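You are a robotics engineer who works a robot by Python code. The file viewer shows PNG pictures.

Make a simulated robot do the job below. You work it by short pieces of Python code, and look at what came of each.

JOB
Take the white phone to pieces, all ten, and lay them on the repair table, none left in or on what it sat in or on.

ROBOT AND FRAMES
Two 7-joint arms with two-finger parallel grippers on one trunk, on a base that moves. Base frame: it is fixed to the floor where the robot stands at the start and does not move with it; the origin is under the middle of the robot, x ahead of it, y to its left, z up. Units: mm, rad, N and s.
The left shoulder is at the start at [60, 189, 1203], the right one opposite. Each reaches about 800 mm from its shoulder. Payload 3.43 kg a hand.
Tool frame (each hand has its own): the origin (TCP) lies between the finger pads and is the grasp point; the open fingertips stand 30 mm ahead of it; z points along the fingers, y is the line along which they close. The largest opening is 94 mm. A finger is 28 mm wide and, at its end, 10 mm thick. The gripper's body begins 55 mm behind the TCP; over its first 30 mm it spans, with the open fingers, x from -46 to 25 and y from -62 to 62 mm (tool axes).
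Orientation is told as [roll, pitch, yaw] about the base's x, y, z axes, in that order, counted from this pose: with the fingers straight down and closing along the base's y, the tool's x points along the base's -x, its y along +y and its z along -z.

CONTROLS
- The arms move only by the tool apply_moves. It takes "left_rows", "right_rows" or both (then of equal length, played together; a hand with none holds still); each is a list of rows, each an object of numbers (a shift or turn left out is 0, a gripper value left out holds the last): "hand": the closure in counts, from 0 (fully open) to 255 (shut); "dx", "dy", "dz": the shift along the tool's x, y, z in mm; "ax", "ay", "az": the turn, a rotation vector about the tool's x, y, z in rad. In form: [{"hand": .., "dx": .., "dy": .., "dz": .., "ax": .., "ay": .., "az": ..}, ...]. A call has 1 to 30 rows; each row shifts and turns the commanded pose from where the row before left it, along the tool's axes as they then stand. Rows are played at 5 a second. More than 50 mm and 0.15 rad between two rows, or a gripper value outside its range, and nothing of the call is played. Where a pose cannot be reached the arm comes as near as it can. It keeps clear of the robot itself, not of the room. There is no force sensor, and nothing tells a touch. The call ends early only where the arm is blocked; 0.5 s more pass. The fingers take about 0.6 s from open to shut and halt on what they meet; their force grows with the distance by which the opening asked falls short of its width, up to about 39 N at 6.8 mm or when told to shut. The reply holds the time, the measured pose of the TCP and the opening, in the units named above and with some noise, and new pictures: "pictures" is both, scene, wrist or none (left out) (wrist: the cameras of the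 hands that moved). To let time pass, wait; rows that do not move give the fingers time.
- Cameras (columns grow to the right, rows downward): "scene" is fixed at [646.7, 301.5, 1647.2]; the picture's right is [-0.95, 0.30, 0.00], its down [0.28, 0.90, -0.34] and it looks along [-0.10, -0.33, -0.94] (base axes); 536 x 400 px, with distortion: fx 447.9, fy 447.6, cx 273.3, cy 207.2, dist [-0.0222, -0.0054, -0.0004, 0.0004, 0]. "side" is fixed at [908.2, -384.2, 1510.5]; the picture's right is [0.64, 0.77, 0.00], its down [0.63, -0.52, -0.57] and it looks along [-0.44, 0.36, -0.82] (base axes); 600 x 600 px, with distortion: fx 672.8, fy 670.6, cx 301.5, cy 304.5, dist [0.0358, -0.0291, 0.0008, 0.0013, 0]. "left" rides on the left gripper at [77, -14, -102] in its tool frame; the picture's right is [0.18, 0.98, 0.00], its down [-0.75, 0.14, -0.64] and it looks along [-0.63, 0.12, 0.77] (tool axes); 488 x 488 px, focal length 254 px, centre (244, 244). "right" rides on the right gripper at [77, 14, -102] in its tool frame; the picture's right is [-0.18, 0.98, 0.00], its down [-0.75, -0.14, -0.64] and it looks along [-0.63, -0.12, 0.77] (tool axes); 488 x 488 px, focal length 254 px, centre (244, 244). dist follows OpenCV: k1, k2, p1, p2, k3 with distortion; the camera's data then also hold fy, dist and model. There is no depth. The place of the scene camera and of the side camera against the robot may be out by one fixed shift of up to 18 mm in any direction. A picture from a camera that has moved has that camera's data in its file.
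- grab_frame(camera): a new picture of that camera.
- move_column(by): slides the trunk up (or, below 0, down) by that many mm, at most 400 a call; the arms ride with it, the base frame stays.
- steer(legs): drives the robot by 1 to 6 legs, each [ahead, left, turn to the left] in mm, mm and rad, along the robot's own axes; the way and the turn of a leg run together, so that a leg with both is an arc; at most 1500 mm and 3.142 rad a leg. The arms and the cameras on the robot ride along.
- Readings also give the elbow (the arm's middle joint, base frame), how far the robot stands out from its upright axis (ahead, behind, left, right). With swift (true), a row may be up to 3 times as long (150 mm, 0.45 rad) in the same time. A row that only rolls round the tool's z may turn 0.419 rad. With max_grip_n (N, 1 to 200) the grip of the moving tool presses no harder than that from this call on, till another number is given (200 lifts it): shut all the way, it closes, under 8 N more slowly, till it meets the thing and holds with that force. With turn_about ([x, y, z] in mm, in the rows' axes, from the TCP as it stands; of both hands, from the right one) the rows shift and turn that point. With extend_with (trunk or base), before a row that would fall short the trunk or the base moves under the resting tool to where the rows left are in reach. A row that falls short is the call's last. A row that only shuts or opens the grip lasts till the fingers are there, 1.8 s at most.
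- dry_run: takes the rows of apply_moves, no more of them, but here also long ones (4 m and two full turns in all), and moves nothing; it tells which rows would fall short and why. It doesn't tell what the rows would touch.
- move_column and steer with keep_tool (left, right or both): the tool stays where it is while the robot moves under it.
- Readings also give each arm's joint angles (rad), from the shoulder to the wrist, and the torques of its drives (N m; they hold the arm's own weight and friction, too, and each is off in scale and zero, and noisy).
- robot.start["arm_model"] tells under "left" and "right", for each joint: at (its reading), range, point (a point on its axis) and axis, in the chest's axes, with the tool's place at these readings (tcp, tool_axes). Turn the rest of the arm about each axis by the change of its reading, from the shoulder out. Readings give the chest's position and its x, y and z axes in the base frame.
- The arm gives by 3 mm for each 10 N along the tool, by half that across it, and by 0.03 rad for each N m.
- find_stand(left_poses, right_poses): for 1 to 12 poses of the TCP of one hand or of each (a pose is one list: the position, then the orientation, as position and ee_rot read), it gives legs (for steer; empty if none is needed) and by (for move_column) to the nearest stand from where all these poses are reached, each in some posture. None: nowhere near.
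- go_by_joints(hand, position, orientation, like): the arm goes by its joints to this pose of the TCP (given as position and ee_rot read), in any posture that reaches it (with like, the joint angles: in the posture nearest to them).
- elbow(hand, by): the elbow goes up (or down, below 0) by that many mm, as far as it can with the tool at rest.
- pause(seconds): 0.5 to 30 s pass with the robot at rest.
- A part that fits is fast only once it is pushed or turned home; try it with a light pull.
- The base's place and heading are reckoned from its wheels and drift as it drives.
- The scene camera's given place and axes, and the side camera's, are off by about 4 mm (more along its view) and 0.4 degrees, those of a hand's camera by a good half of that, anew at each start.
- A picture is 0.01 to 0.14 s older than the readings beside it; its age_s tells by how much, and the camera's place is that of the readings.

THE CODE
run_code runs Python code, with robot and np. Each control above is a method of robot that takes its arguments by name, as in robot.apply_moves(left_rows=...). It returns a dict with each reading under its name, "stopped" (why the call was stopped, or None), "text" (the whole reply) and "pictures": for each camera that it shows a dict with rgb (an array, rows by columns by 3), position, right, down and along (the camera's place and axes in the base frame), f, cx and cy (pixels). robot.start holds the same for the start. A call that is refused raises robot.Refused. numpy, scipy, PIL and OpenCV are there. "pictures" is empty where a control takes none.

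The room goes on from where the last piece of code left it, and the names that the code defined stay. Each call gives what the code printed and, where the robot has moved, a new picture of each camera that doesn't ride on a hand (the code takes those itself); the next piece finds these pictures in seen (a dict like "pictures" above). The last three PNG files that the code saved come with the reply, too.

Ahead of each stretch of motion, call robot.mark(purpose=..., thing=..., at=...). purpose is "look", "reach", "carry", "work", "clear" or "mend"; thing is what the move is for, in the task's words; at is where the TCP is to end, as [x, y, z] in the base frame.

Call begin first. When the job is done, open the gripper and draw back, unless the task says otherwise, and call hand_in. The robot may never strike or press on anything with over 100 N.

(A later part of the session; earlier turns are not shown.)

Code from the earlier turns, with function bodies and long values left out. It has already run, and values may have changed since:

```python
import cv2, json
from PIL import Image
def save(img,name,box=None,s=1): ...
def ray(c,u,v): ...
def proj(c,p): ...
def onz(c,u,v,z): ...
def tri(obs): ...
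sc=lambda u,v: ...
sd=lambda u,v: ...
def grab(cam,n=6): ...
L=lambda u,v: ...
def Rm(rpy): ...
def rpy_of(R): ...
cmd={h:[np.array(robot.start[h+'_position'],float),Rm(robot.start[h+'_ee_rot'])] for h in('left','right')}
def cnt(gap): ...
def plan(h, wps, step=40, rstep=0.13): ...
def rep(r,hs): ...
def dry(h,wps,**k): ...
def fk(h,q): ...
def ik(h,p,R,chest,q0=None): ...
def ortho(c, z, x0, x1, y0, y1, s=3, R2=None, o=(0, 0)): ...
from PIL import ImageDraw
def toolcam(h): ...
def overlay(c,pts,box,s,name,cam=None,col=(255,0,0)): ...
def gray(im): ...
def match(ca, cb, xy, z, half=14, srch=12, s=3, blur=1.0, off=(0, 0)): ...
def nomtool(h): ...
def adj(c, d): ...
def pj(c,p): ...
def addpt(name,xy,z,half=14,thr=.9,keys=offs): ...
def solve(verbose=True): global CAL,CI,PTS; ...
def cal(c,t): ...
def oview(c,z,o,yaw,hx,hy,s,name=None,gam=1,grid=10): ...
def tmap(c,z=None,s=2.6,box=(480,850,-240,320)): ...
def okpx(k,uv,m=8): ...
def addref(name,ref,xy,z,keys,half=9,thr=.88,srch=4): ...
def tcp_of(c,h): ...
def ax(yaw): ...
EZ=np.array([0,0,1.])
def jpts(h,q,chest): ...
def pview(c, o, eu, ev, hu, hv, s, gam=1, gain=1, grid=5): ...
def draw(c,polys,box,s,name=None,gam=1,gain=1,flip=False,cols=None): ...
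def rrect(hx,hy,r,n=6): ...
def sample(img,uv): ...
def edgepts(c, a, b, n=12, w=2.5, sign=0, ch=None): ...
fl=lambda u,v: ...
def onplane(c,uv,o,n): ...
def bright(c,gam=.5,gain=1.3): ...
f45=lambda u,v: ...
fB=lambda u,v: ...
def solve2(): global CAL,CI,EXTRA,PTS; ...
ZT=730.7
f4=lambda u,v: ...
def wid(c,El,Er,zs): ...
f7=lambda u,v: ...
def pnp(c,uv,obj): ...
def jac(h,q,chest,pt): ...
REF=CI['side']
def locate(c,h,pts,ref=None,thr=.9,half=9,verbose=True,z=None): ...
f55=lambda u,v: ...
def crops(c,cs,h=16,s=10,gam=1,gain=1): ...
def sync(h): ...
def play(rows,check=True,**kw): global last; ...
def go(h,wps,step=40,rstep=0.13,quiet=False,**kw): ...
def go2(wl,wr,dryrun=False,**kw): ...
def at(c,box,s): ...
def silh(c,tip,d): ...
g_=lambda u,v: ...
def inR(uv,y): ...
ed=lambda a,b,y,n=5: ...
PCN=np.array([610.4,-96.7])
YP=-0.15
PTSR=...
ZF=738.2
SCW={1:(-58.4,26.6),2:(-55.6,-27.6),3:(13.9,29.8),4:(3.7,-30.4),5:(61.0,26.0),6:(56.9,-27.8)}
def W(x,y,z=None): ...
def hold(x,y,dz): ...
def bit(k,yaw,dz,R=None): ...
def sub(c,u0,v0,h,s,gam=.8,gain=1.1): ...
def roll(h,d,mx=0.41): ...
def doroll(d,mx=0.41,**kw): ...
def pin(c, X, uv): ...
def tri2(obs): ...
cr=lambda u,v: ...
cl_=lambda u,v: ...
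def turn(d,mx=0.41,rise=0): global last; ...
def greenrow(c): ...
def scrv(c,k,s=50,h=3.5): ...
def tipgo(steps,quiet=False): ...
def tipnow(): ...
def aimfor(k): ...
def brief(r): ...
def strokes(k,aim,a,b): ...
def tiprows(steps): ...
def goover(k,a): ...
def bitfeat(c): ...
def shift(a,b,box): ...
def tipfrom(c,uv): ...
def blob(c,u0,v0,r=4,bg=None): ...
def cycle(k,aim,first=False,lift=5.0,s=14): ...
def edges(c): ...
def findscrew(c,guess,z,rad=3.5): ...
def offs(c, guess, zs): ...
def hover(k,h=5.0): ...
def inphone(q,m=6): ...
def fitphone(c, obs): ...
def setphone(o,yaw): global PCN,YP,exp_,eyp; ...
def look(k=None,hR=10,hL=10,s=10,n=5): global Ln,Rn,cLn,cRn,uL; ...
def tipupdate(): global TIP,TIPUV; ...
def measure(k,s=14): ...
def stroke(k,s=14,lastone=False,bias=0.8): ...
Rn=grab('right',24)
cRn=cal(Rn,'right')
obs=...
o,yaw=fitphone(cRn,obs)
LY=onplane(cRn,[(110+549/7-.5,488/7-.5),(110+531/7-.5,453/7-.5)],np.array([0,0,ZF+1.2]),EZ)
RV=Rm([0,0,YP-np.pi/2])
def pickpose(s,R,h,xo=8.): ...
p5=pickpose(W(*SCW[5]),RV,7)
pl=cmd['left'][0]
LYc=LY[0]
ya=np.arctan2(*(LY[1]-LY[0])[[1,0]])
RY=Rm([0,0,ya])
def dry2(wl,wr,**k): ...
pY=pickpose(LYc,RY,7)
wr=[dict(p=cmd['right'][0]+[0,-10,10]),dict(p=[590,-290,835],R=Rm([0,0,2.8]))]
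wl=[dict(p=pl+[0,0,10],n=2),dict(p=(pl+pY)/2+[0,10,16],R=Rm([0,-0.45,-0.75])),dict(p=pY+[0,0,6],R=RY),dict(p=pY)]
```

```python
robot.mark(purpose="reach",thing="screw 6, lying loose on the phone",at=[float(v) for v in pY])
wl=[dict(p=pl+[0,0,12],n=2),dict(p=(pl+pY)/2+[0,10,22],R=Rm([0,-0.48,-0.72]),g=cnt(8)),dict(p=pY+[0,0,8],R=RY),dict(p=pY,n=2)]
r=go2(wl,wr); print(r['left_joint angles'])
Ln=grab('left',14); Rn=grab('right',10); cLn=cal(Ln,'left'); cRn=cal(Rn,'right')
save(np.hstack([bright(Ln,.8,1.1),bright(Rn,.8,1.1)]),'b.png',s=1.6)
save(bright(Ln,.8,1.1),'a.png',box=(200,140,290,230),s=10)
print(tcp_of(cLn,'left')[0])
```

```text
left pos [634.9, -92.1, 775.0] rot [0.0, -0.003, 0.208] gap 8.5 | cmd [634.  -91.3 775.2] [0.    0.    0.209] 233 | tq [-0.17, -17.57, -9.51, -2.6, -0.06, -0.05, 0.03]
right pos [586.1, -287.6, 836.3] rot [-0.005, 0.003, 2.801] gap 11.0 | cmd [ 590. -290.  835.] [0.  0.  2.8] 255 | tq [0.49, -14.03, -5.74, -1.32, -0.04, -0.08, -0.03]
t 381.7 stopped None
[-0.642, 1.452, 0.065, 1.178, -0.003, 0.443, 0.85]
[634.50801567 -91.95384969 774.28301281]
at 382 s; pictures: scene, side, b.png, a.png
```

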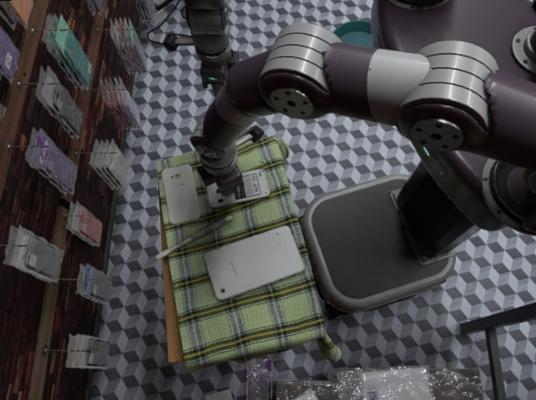

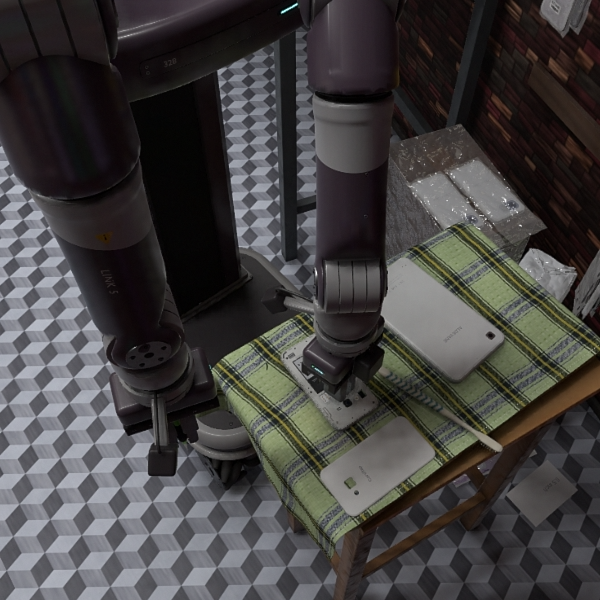

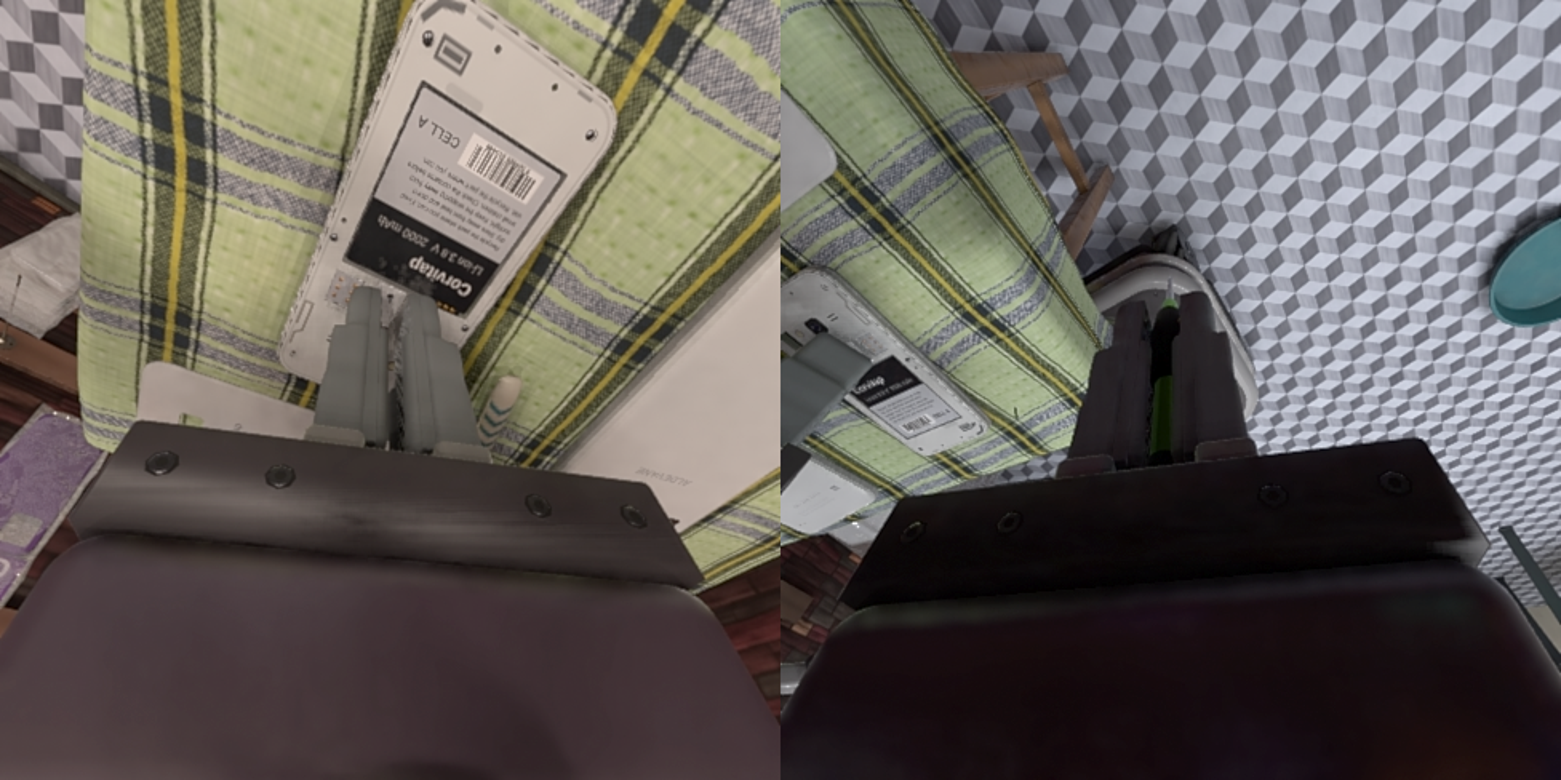

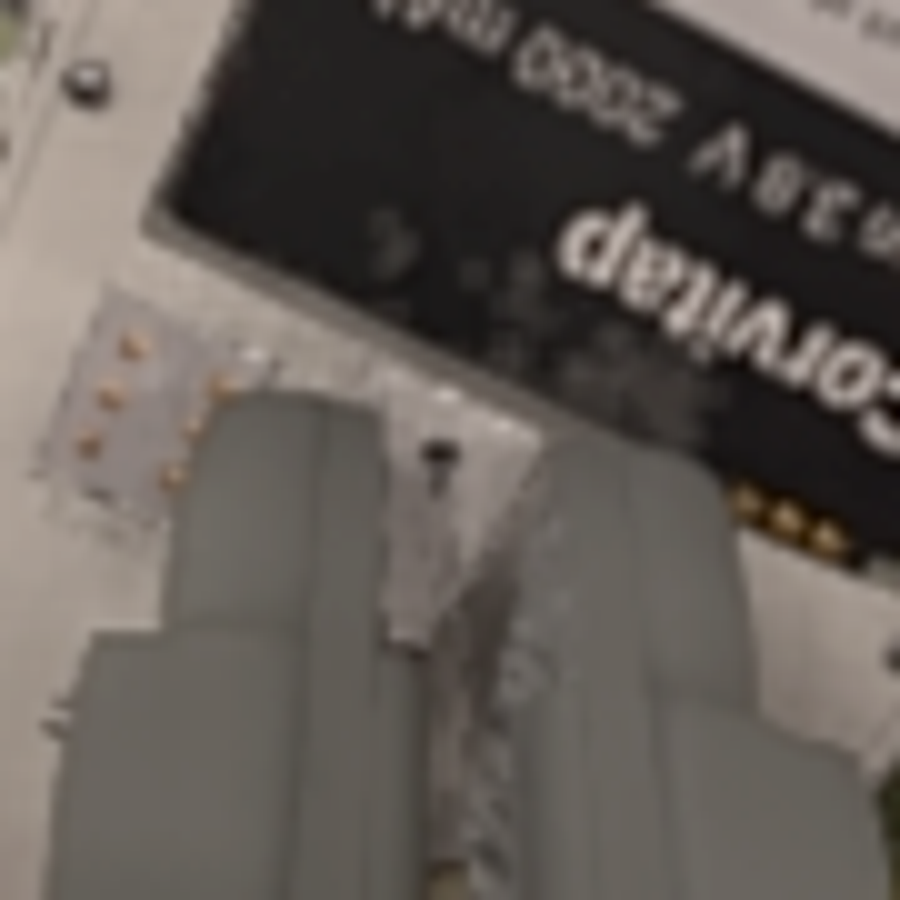

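```python
def intool(c,uv,z,h='left'):
    p,R=tcp_of(c,h); q=onplane(c,[uv],np.array([0,0,z]),EZ)[0]; return (q-p)@R,q
def ontipplane(c,uv,zt=30,h='left'):
    p,R=tcp_of(c,h); q=onplane(c,[uv],p+zt*R[:,2],R[:,2])[0]; return (q-p)@R
print(intool(cLn,(243.5,184.7),ZF+1.3),ontipplane(cLn,(238,180.3)),ontipplane(cLn,(254.3,183.3)))
P2=[q for q in PTSR if not inphone(q,12) and not (690<q[0]<785 and -198<q[1]<-38)]
cc=locate(Ln,'left',P2); print(intool(cc,(243.5,184.7),ZF+1.3))
v=oview(cc,ZF,PCN,YP,75,45,8,'a.png',gam=.8)
save(np.hstack([sub(Ln,268,24,12,16),sub(Ln,370,84,12,16),sub(Ln,208,148,12,16)]),'b.png')
```

```text
(array([ 9.116536  , -1.15683651, 34.74888261]), array([625.98099   , -95.01427365, 739.5       ])) [13.58417407 -5.18664026 30.        ] [13.45381368  4.37676652 30.        ]
186 pts rms 1.74 tcp [634.18 -90.16 774.82] [ 0.0028 -0.0069  0.2084] given [634.51 -91.95 774.28] tips over table 14.12
(array([ 8.86488515, -1.10991861, 35.25941822]), array([625.95279231, -92.93280762, 739.5       ]))
at 382 s; pictures: a.png, b.png
```

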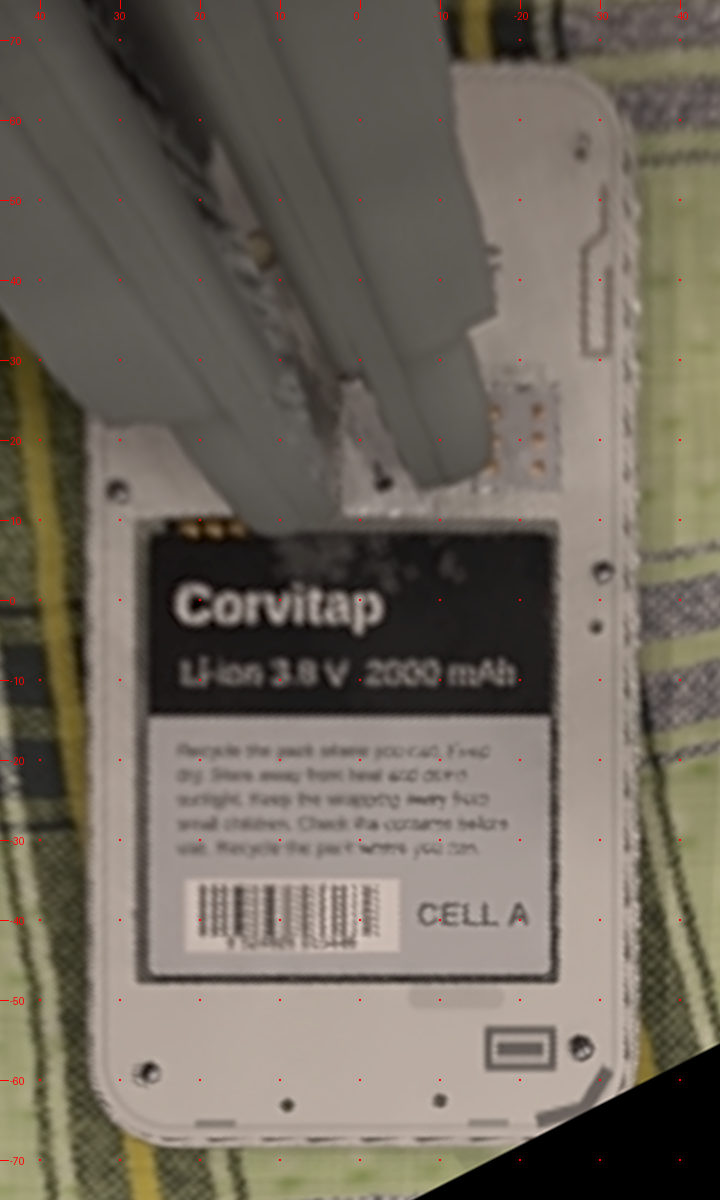

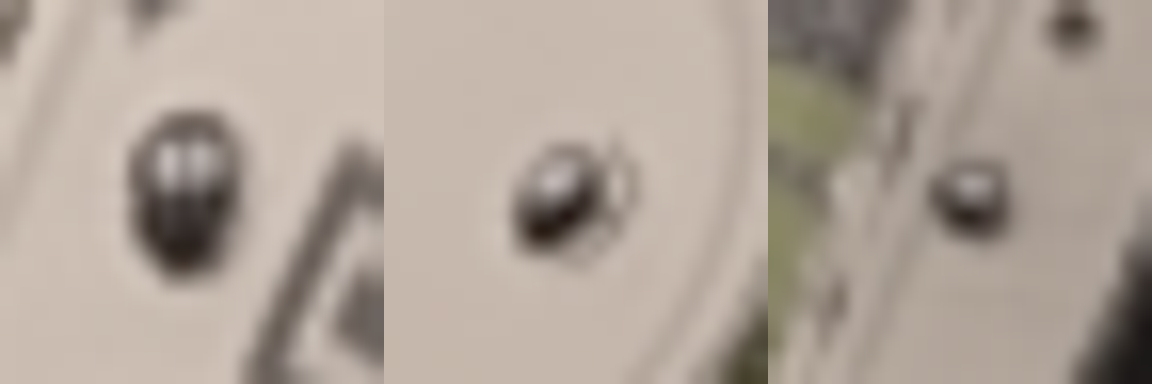

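```python
p,R=cmd['left']; tgt=p-0.75*R[:,1]; tgt[2]=767.9
robot.mark(purpose="reach",thing="screw 6, lying loose on the phone",at=[float(v) for v in tgt])
r=go('left',[dict(p=tgt,n=3)])
Ln=grab('left',10); cLn=cal(Ln,'left'); print(tcp_of(cLn,'left')[0])
save(bright(Ln,.8,1.1),'a.png',box=(215,160,275,220),s=14)
```

```text
left pos [632.7, -91.1, 769.6] rot [0.0, -0.001, 0.206] gap 8.5 | cmd [634.2 -92.  767.9] [0.    0.    0.209] 233 | tq [-0.08, -17.16, -8.4, -1.94, -0.07, -0.13, -0.02]
t 382.7 stopped None
[634.17716881 -92.07884061 769.11107699]
at 383 s; pictures: scene, side, a.png
```

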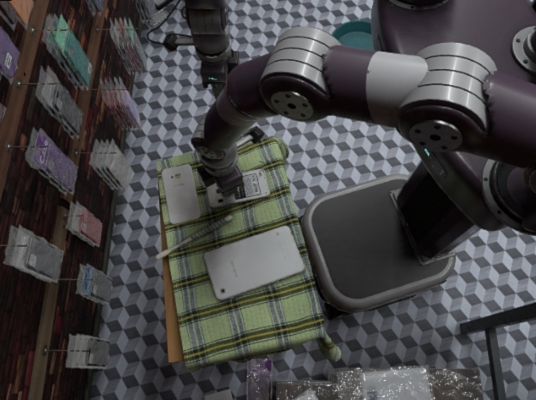

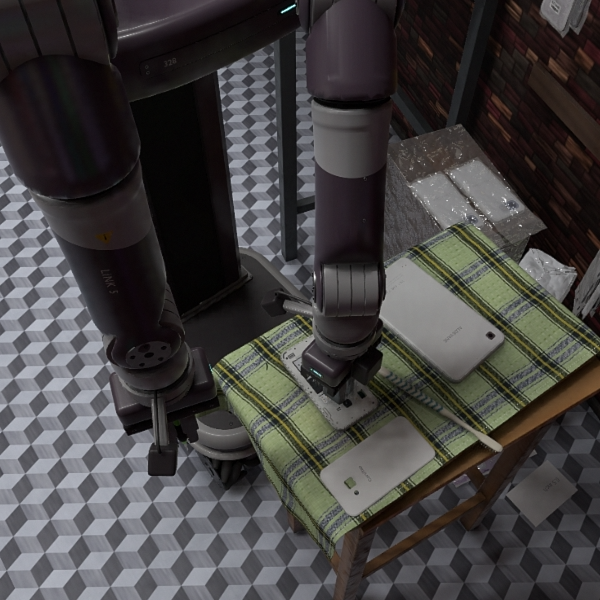

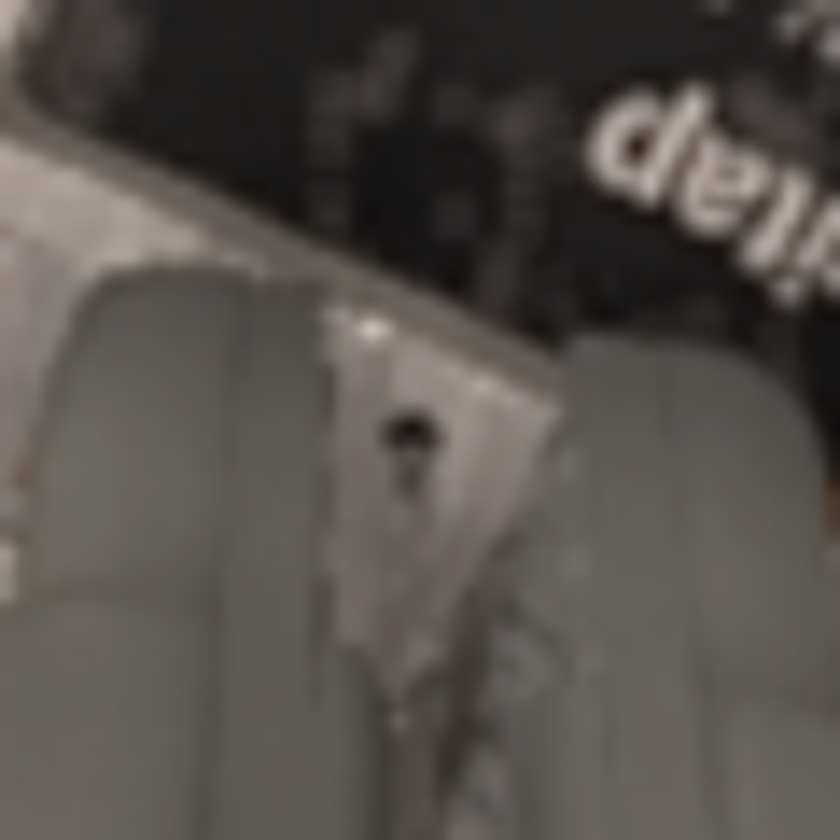

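```python
robot.mark(purpose="carry",thing="screw 6",at=[660.,-152.,763.])
r=go('left',[dict(g=255,n=3)],max_grip_n=12)
La_=grab('left',8)
p,R=cmd['left']; r=go('left',[dict(p=p+[0,0,9],n=2)])
Lb_=grab('left',8)
save(np.hstack([sub(c,245,190,25,12) for c in (La_,Lb_)]),'a.png')
```

```text
left pos [632.6, -91.2, 769.6] rot [0.003, -0.001, 0.207] gap 1.6 | cmd [634.2 -92.  767.9] [0.    0.    0.209] 255 | tq [0.11, -16.34, -8.38, -1.98, -0.06, -0.16, 0.01]
t 383.7 stopped None
left pos [634.0, -91.3, 777.4] rot [0.003, -0.001, 0.207] gap 1.6 | cmd [634.2 -92.  776.9] [0.    0.    0.209] 255 | tq [0.02, -17.76, -9.41, -2.51, -0.09, -0.03, 0.04]
t 384.5 stopped None
at 385 s; pictures: scene, side, a.png
```

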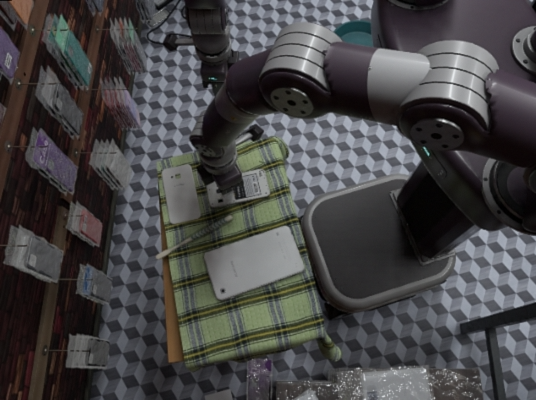

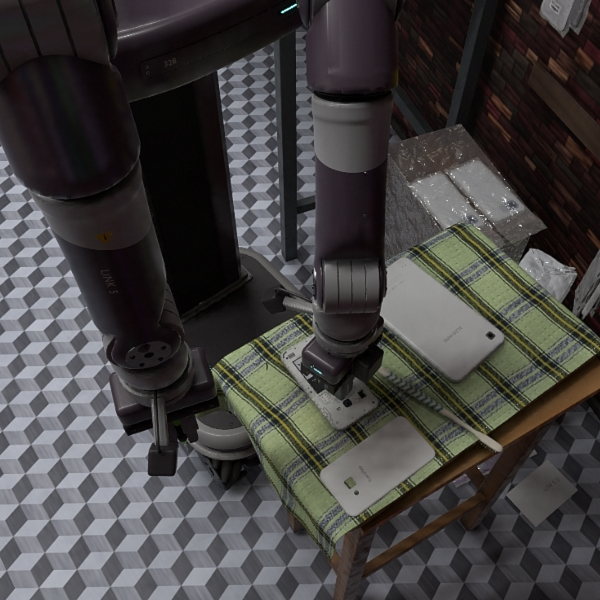

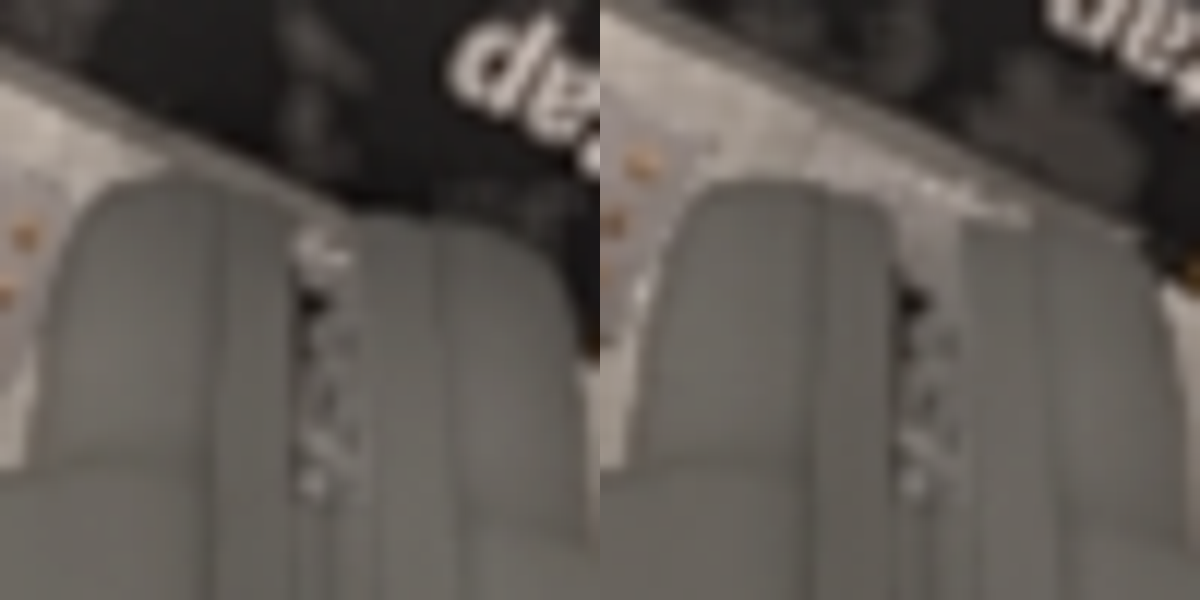

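```python
PLACED={}
def placepose(q,R,h,xo=8.): return np.r_[q[:2],ZT+30.6+h]-xo*R[:,0]
Rp=Rm([0,0,-0.7]); pp=placepose(np.array([662.,-153.]),Rp,0.3)
robot.mark(purpose="carry",thing="screw 6",at=[float(v) for v in pp])
r=go('left',[dict(p=pp+[0,0,16],R=Rp,rstep=.14),dict(p=pp+[0,0,3]),dict(p=pp,n=2)])
La_=grab('left',6)
robot.mark(purpose="clear",thing="screw 6",at=[float(v) for v in pp+[0,0,16]])
r=go('left',[dict(g=cnt(8),n=3)])
Lb_=grab('left',8)
save(np.hstack([sub(c,245,190,25,12) for c in (La_,Lb_)]),'a.png')
```

```text
left pos [669.0, -158.4, 762.0] rot [0.004, -0.001, -0.704] gap 1.6 | cmd [ 668.1 -158.2  761.6] [ 0.   0.  -0.7] 255 | tq [-0.06, -18.84, -10.65, -4.1, -0.06, -0.01, -0.05]
t 387.5 stopped None
left pos [668.6, -157.9, 761.5] rot [0.004, 0.001, -0.703] gap 7.7 | cmd [ 668.1 -158.2  761.6] [ 0.   0.  -0.7] 233 | tq [0.12, -18.56, -10.53, -3.61, -0.04, -0.01, -0.06]
t 388.3 stopped None
at 388 s; pictures: scene, side, a.png
```

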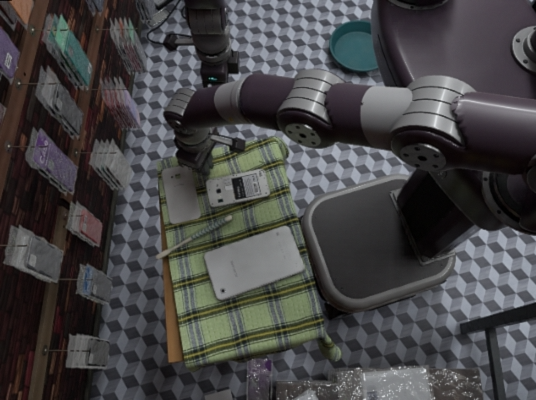

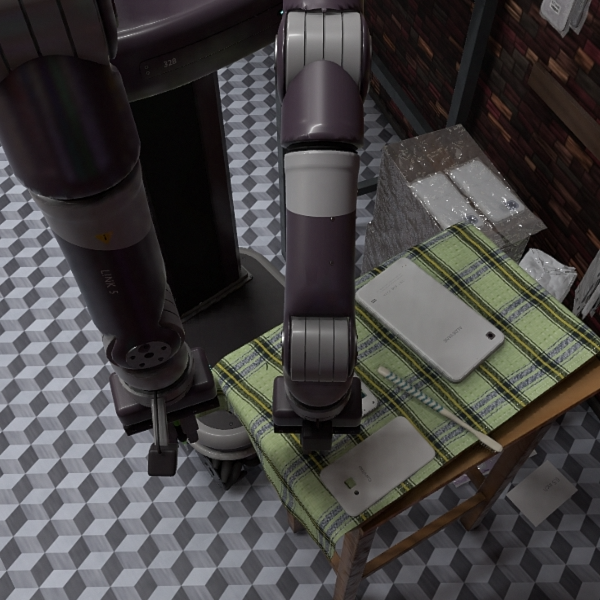

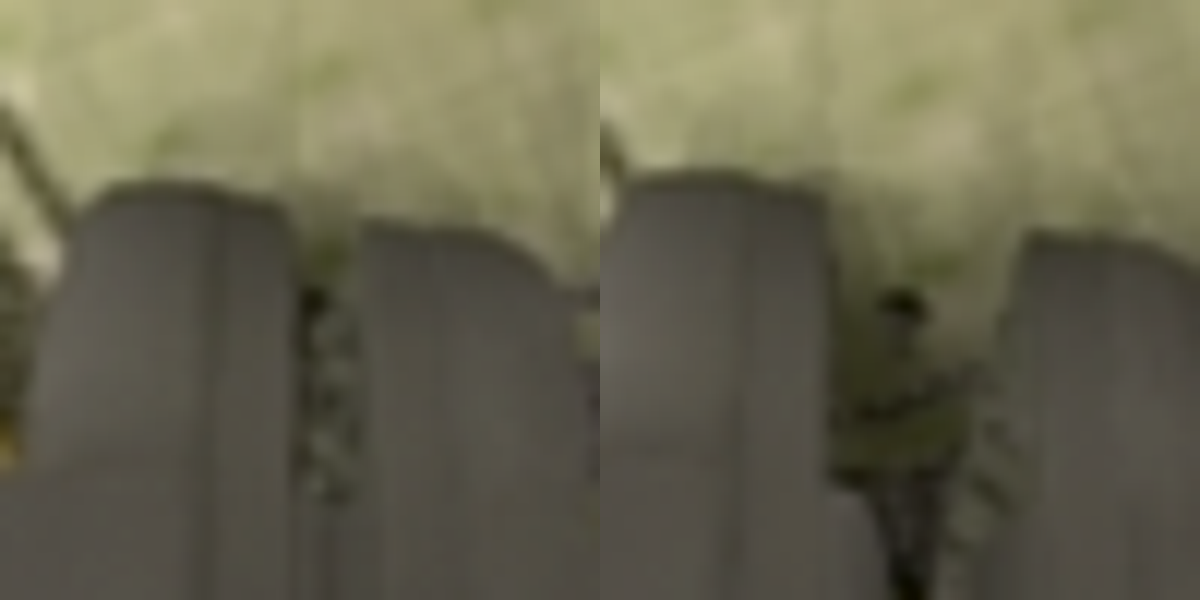

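```python
PLACED[6]=np.array([662.,-153.])
LOFF=np.array([0.2,-2.0,0])   # left-camera world minus right-camera world
def tohover(k,yaw,h=4.5,g=7):
    R=Rm([0,0,yaw]); ph=pickpose(W(*SCW[k]),R,h+.6)+LOFF*[1,.6,0]; p=cmd['left'][0]
    robot.mark(purpose="reach",thing=f"screw {k}",at=[float(v) for v in ph-[0,0,h]])
    r=go('left',[dict(p=[p[0],p[1],777.],g=cnt(8)),dict(p=[ph[0],ph[1],777.],R=R,rstep=.14,step=30),dict(p=ph)])
    return seescrew(k)
def seescrew(k,name='a.png'):
    global Ln,cLn
    Ln=grab('left',10); cLn=cal(Ln,'left'); p,R=tcp_of(cLn,'left')
    uv0=pj(cLn,W(*SCW[k])+LOFF+[0,0,1.2])[0]
    g=cv2.GaussianBlur(Ln['rgb'].astype(np.float32).mean(2),(0,0),1.3)
    V,U=np.mgrid[0:488,0:488]; m=((U-uv0[0])**2+(V-uv0[1])**2<5**2)
    v,u=np.unravel_index(np.where(m,g,999).argmin(),g.shape)
    t,q=intool(cLn,(u,v),ZF+1.2); print('tcp',p.round(1),'pred',uv0.round(1),'dark',(u,v),'tool',t.round(2))
    im=Image.fromarray(sub(Ln,245,186,22,20)); d=ImageDraw.Draw(im)
    for x in (4,6,8,10,12):
        a=pj(cLn,p+R@[x,-0.4,0]*1+R[:,2]*(p[2]-ZF-1.2))[0]; X,Y=(a-[223,164]+.5)*20; d.ellipse([X-3,Y-3,X+3,Y+3],fill=(255,0,0))
    im.save(name); return t
t=tohover(5,-1.9)
```

```text
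left pos [673.4, -76.7, 774.2] rot [0.004, -0.001, -1.899] gap 7.7 | cmd [672.9 -76.1 773.3] [ 0.   0.  -1.9] 233 | tq [0.0, -18.39, -9.76, -2.77, -0.11, -0.04, -0.02]
t 391.6 stopped None
tcp [674.1 -77.5 772.6] pred [242.7 187.1] dark (241, 186) tool [ 8.76 -2.61 33.24]
at 392 s; pictures: scene, side, a.png
```

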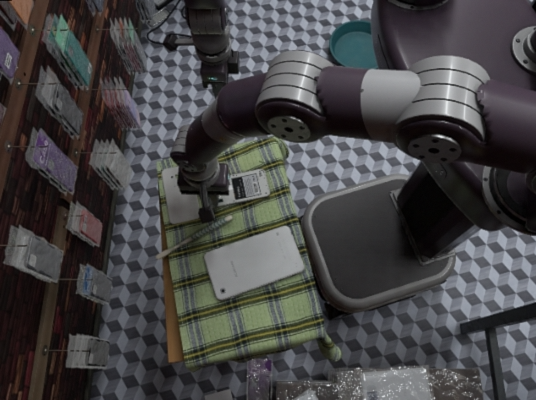

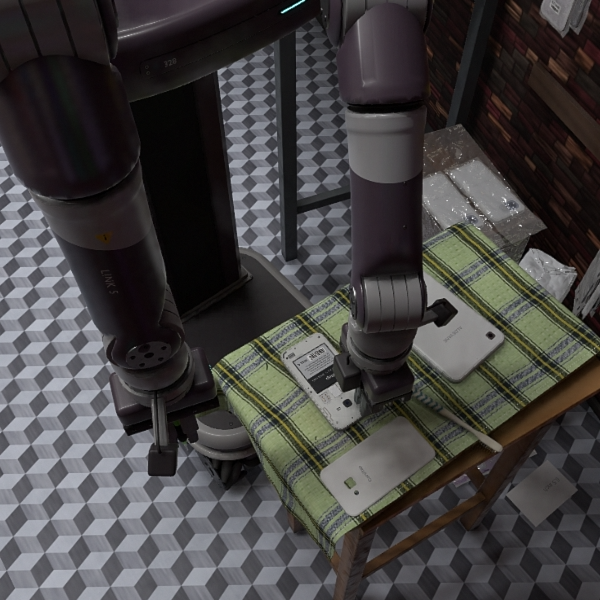

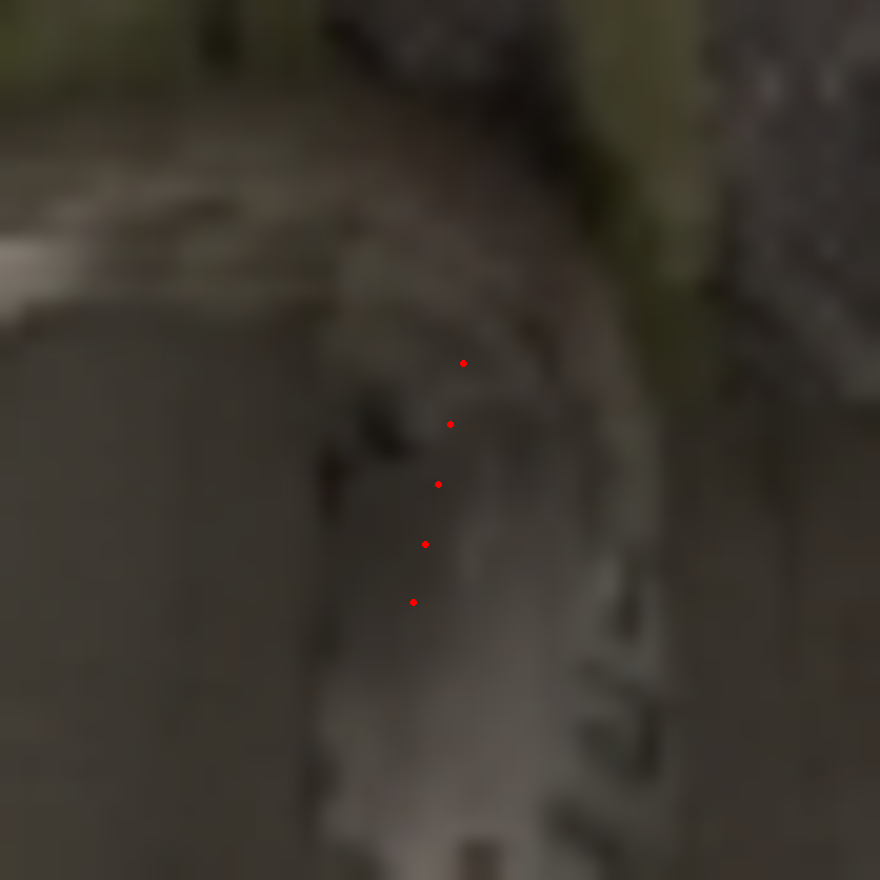

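```python
def grabf(cam,n):
    ims=[robot.grab_frame(camera=cam)['pictures'][cam]['rgb'].astype(float) for i in range(n)]; return np.mean(ims,0)
def zoomf(f,u0,v0,h,s):
    w=f[v0-h:v0+h,u0-h:u0+h]; lo,hi=np.percentile(w,0.2),np.percentile(w,97)
    w=np.clip((w-lo)/(hi-lo),0,1)**.8*255
    return np.array(Image.fromarray(w.astype(np.uint8)).resize((2*h*s,2*h*s),Image.BICUBIC))
f=grabf('left',24); save(zoomf(f,245,186,22,20),'a.png')
```

```text
at 392 s; pictures: a.png
```

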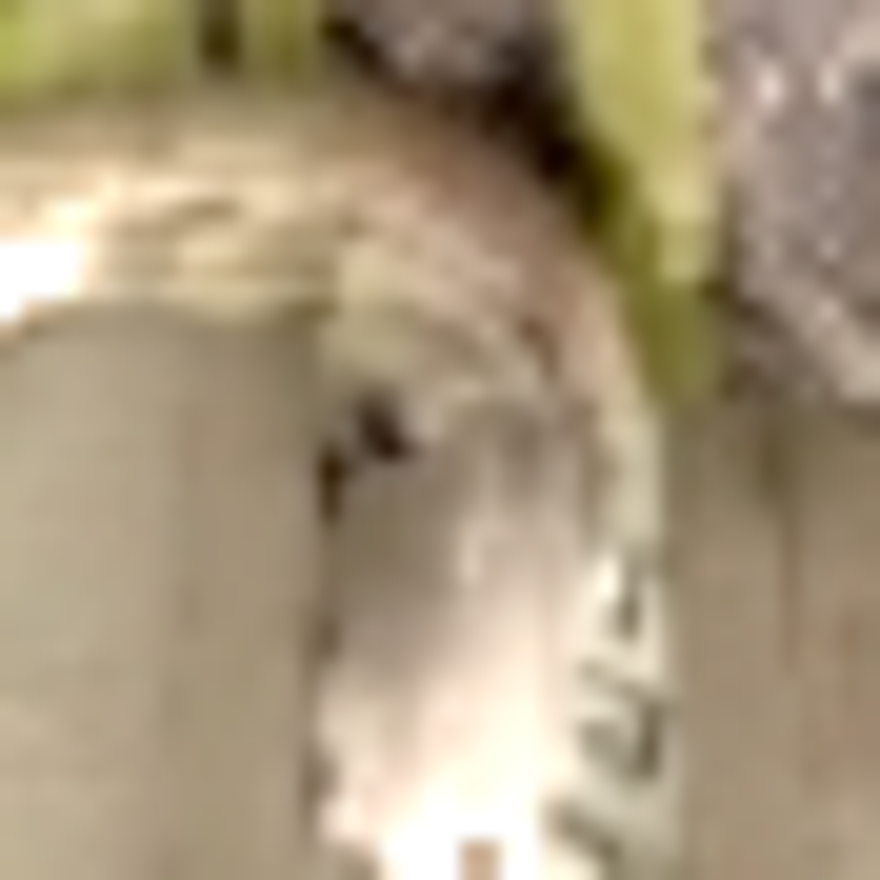

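```python
def seescrew(k,name='a.png',n=14,ret=False):
    global Ln,cLn
    Ln=grab('left',6); cLn=cal(Ln,'left'); p,R=tcp_of(cLn,'left'); f=grabf('left',n)
    im=Image.fromarray(zoomf(f,245,188,18,16)); d=ImageDraw.Draw(im)
    zz=max(0.5*(p[2]+cmd['left'][0][2])-0.3,768.3)-ZF-1.2
    for x in (4,8,12):
        for y in (-2,0,2):
            a=pj(cLn,p+R@[x,-0.4+y,zz])[0]; X,Y=(a-[227,170]+.5)*16; d.ellipse([X-2,Y-2,X+2,Y+2],fill=(255,0,0) if y==0 else (0,0,255))
    print('tcp',p.round(1))
    if ret: return np.array(im)
    im.save(name)
def descend(k,dy,dx=0):
    p,R=cmd['left']; q=p+dy*R[:,1]+dx*R[:,0]
    r=go('left',[dict(p=q-[0,0,1]),dict(p=np.r_[q[:2],768.0],n=2)]); seescrew(k)
descend(5,-2.4)
```

```text
left pos [671.6, -76.4, 769.2] rot [0.003, 0.001, -1.901] gap 7.8 | cmd [670.6 -75.3 768. ] [ 0.   0.  -1.9] 233 | tq [0.37, -15.68, -8.55, -2.3, -0.15, -0.21, -0.04]
t 392.6 stopped None
tcp [669.3 -76.7 767.5]
at 393 s; pictures: scene, side, a.png
```

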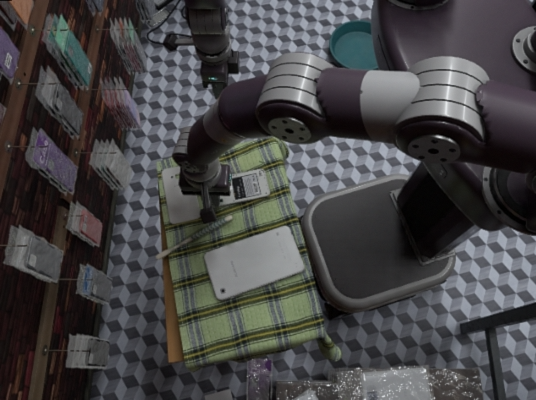

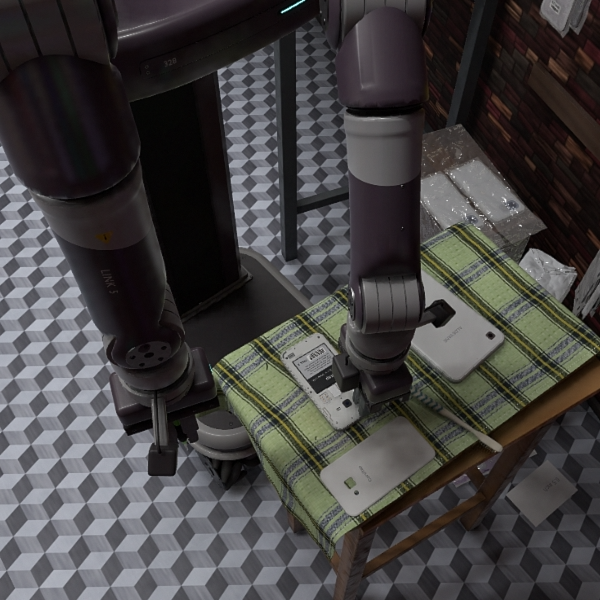

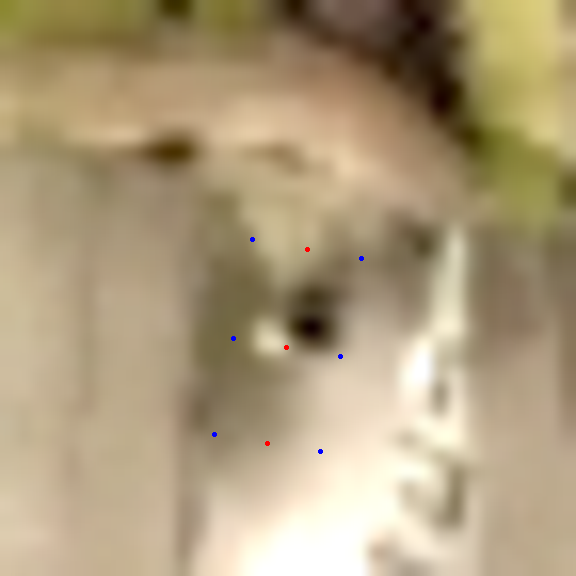

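```python
def pinch(k,to):
    robot.mark(purpose="carry",thing=f"screw {k}",at=[float(to[0]),float(to[1]),764.])
    r=go('left',[dict(g=255,n=3)],max_grip_n=12)
    a=seescrew(k,ret=True,n=8); p,R=cmd['left']
    r=go('left',[dict(p=p+[0,0,4],n=2),dict(p=p+[0,0,10])])
    b=seescrew(k,ret=True,n=8); save(np.hstack([a,b]),'a.png'); return r
r=pinch(5,(640,-153))
```

```text
left pos [671.3, -76.5, 769.2] rot [0.005, -0.003, -1.899] gap 1.7 | cmd [670.6 -75.3 768. ] [ 0.   0.  -1.9] 255 | tq [0.41, -16.59, -8.87, -2.48, -0.17, -0.1, -0.1]
t 393.8 stopped None
tcp [669.4 -76.  768.1]
left pos [671.5, -76.0, 777.8] rot [0.006, -0.001, -1.899] gap 1.7 | cmd [670.6 -75.3 778. ] [ 0.   0.  -1.9] 255 | tq [0.14, -18.68, -9.42, -2.61, -0.17, -0.02, -0.03]
t 394.8 stopped None
tcp [670.7 -76.2 778. ]
at 395 s; pictures: scene, side, a.png
```

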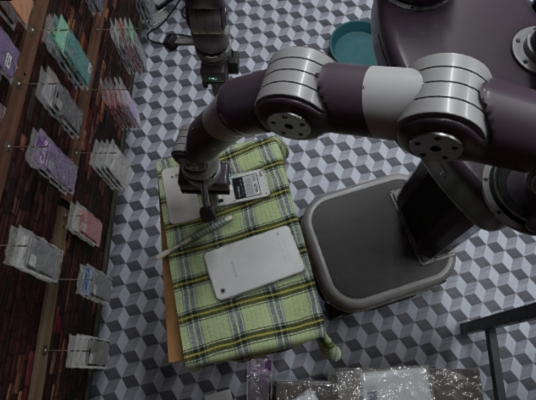

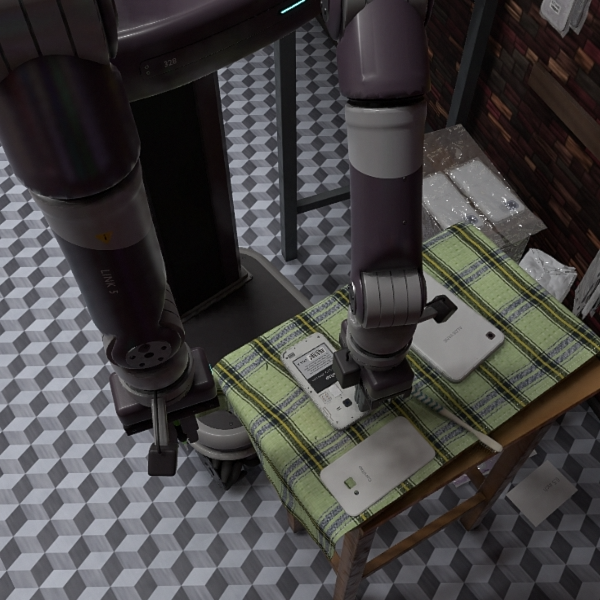

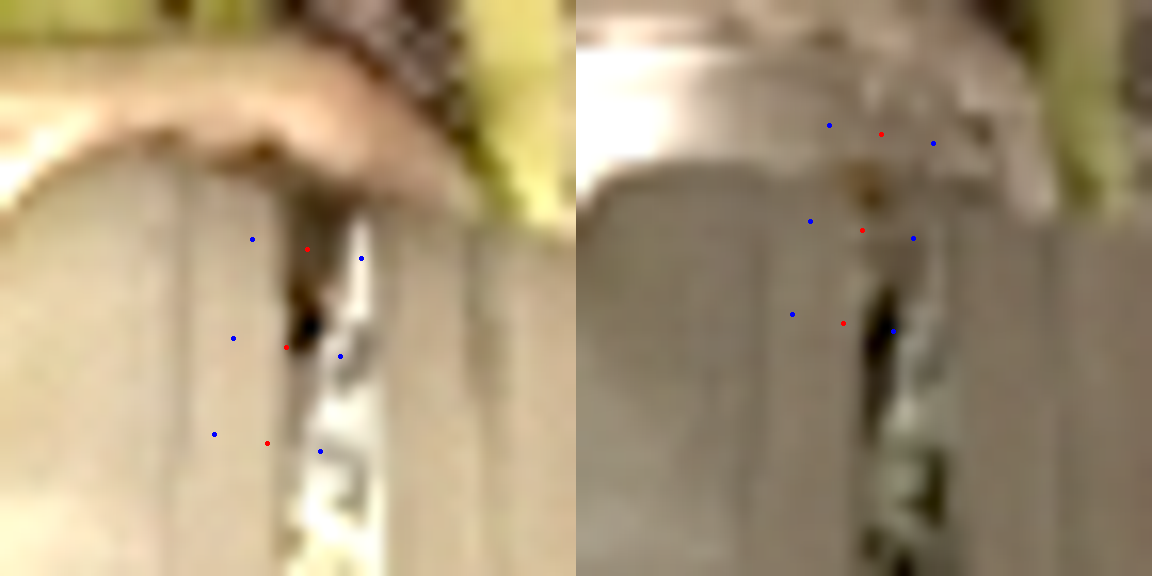

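```python
def lay(k,q,yaw,h=2.7):
    R=Rm([0,0,yaw]); pp=placepose(np.array(q,float),R,h)
    robot.mark(purpose="carry",thing=f"screw {k}",at=[float(v) for v in pp])
    r=go('left',[dict(p=np.r_[pp[:2],777.],R=R,rstep=.14,step=30),dict(p=pp+[0,0,3]),dict(p=pp,n=1)],quiet=True); print('gap',r['left_finger_gap'],r['left_position'])
    robot.mark(purpose="clear",thing=f"screw {k}",at=[float(v) for v in np.r_[pp[:2],777.]])
    r=go('left',[dict(g=cnt(8),n=3)],quiet=True); PLACED[k]=np.array(q,float)
    f=grabf('left',8); save(zoomf(f,245,184,30,8),'b.png')
lay(5,(638,-152),-1.75)
```

```text
gap 1.7 [638.2, -160.1, 764.6]
at 398 s; pictures: scene, side, b.png
```

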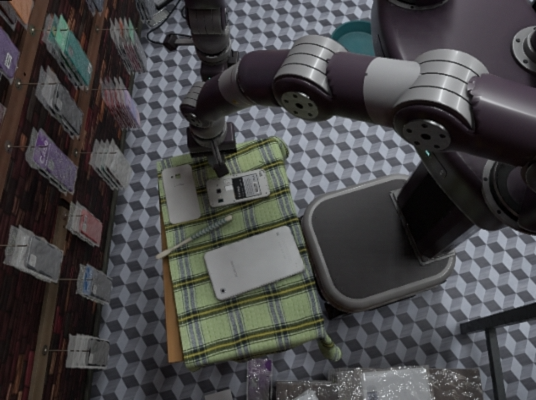

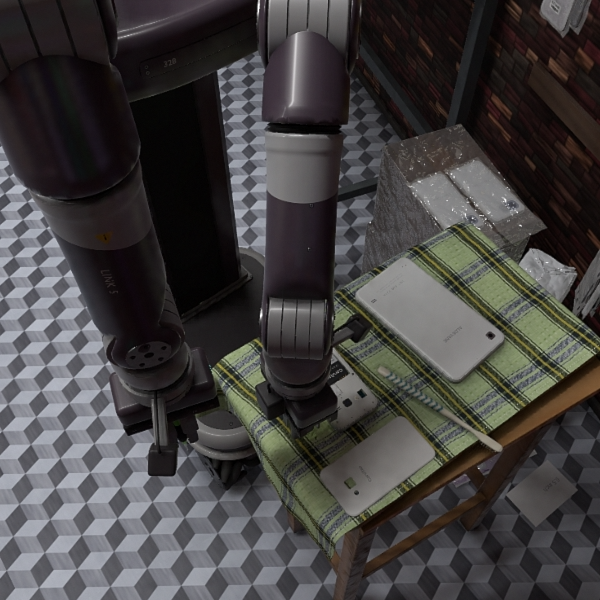

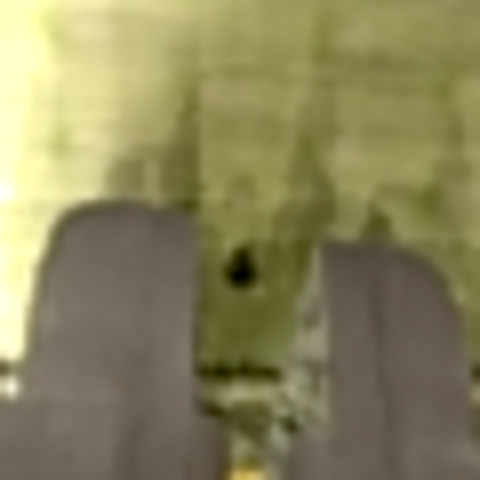

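```python
Ln=grab('left',12); cLn=cal(Ln,'left')
save(bright(Ln,.7,1.2),'b.png',box=(0,0,488,260),s=3)
v=oview(cLn,ZF+1.2,PCN,YP,75,45,8,'a.png',gam=.7)
```

```text
at 398 s; pictures: b.png, a.png
```

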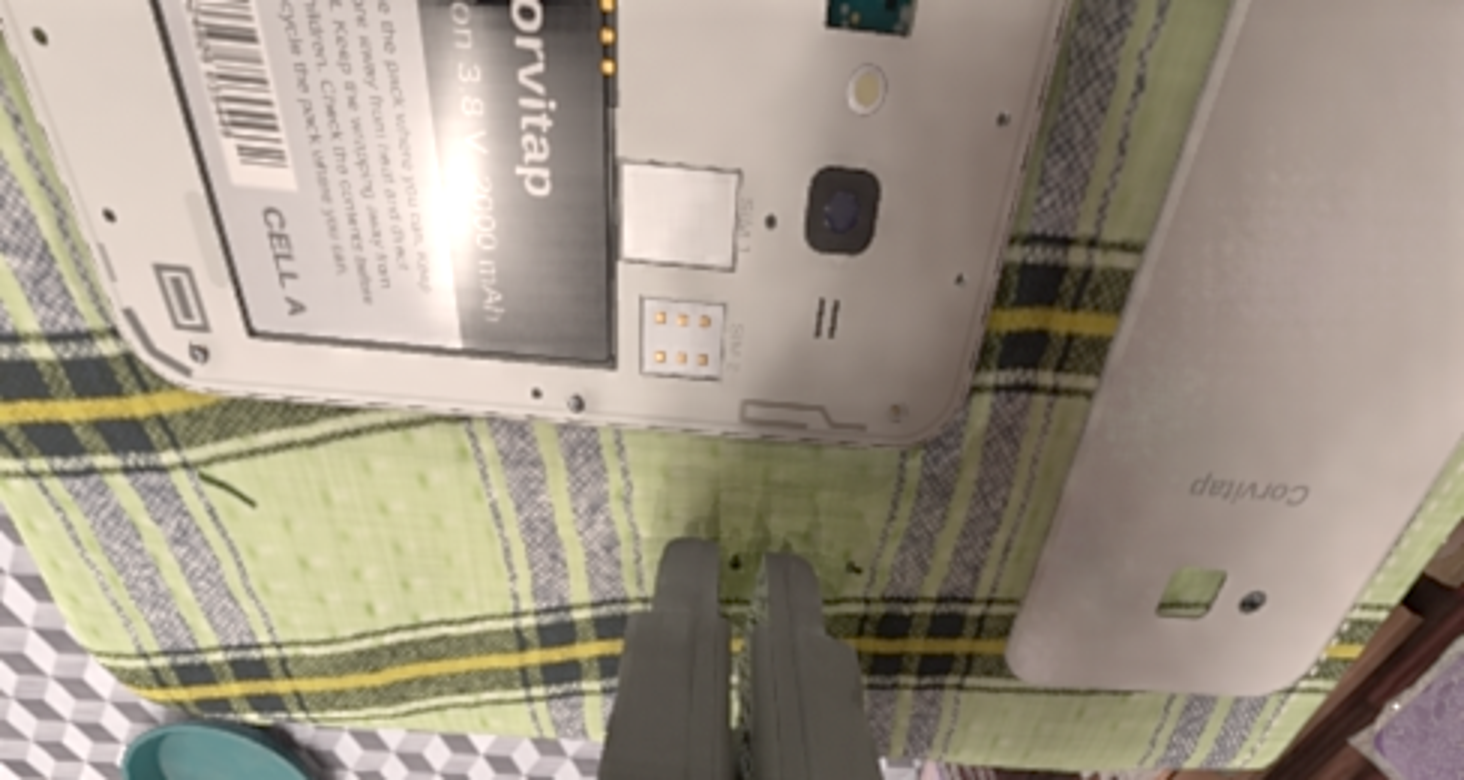

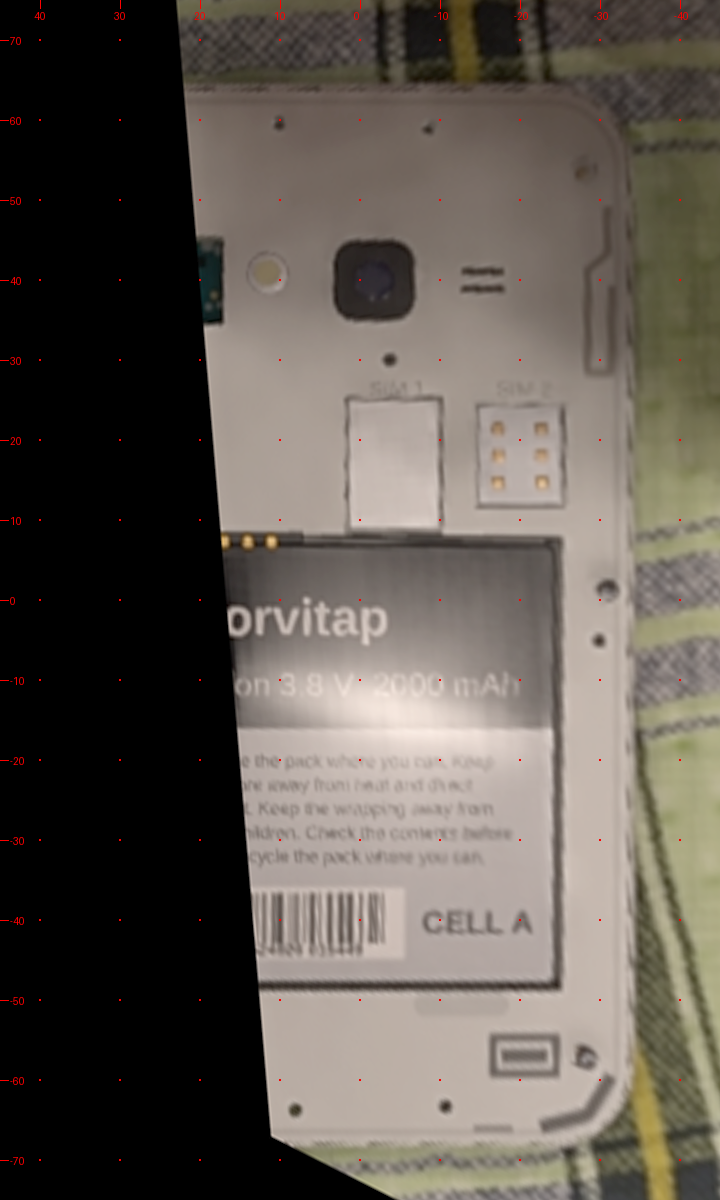

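```python
LOFF=np.array([-2.2,-0.8,0])
def tohover(k,yaw,h=4.5):
    R=Rm([0,0,yaw]); ph=pickpose(W(*SCW[k])+LOFF,R,h+.6); p=cmd['left'][0]
    robot.mark(purpose="reach",thing=f"screw {k}",at=[float(v) for v in ph-[0,0,h]])
    r=go('left',[dict(p=[p[0],p[1],776.],g=cnt(8)),dict(p=[ph[0],ph[1],776.],R=R,rstep=.14,step=30),dict(p=ph)])
    return seescrew(k)
tohover(4,-1.65)
```

```text
left pos [611.5, -127.0, 774.3] rot [0.003, 0.001, -1.657] gap 7.1 | cmd [ 610.9 -127.8  773.3] [ 0.    0.   -1.65] 233 | tq [-0.17, -17.77, -9.71, -2.78, -0.11, -0.03, -0.03]
t 399.2 stopped None
tcp [ 609.9 -127.   772.8]
at 399 s; pictures: scene, side, a.png
```

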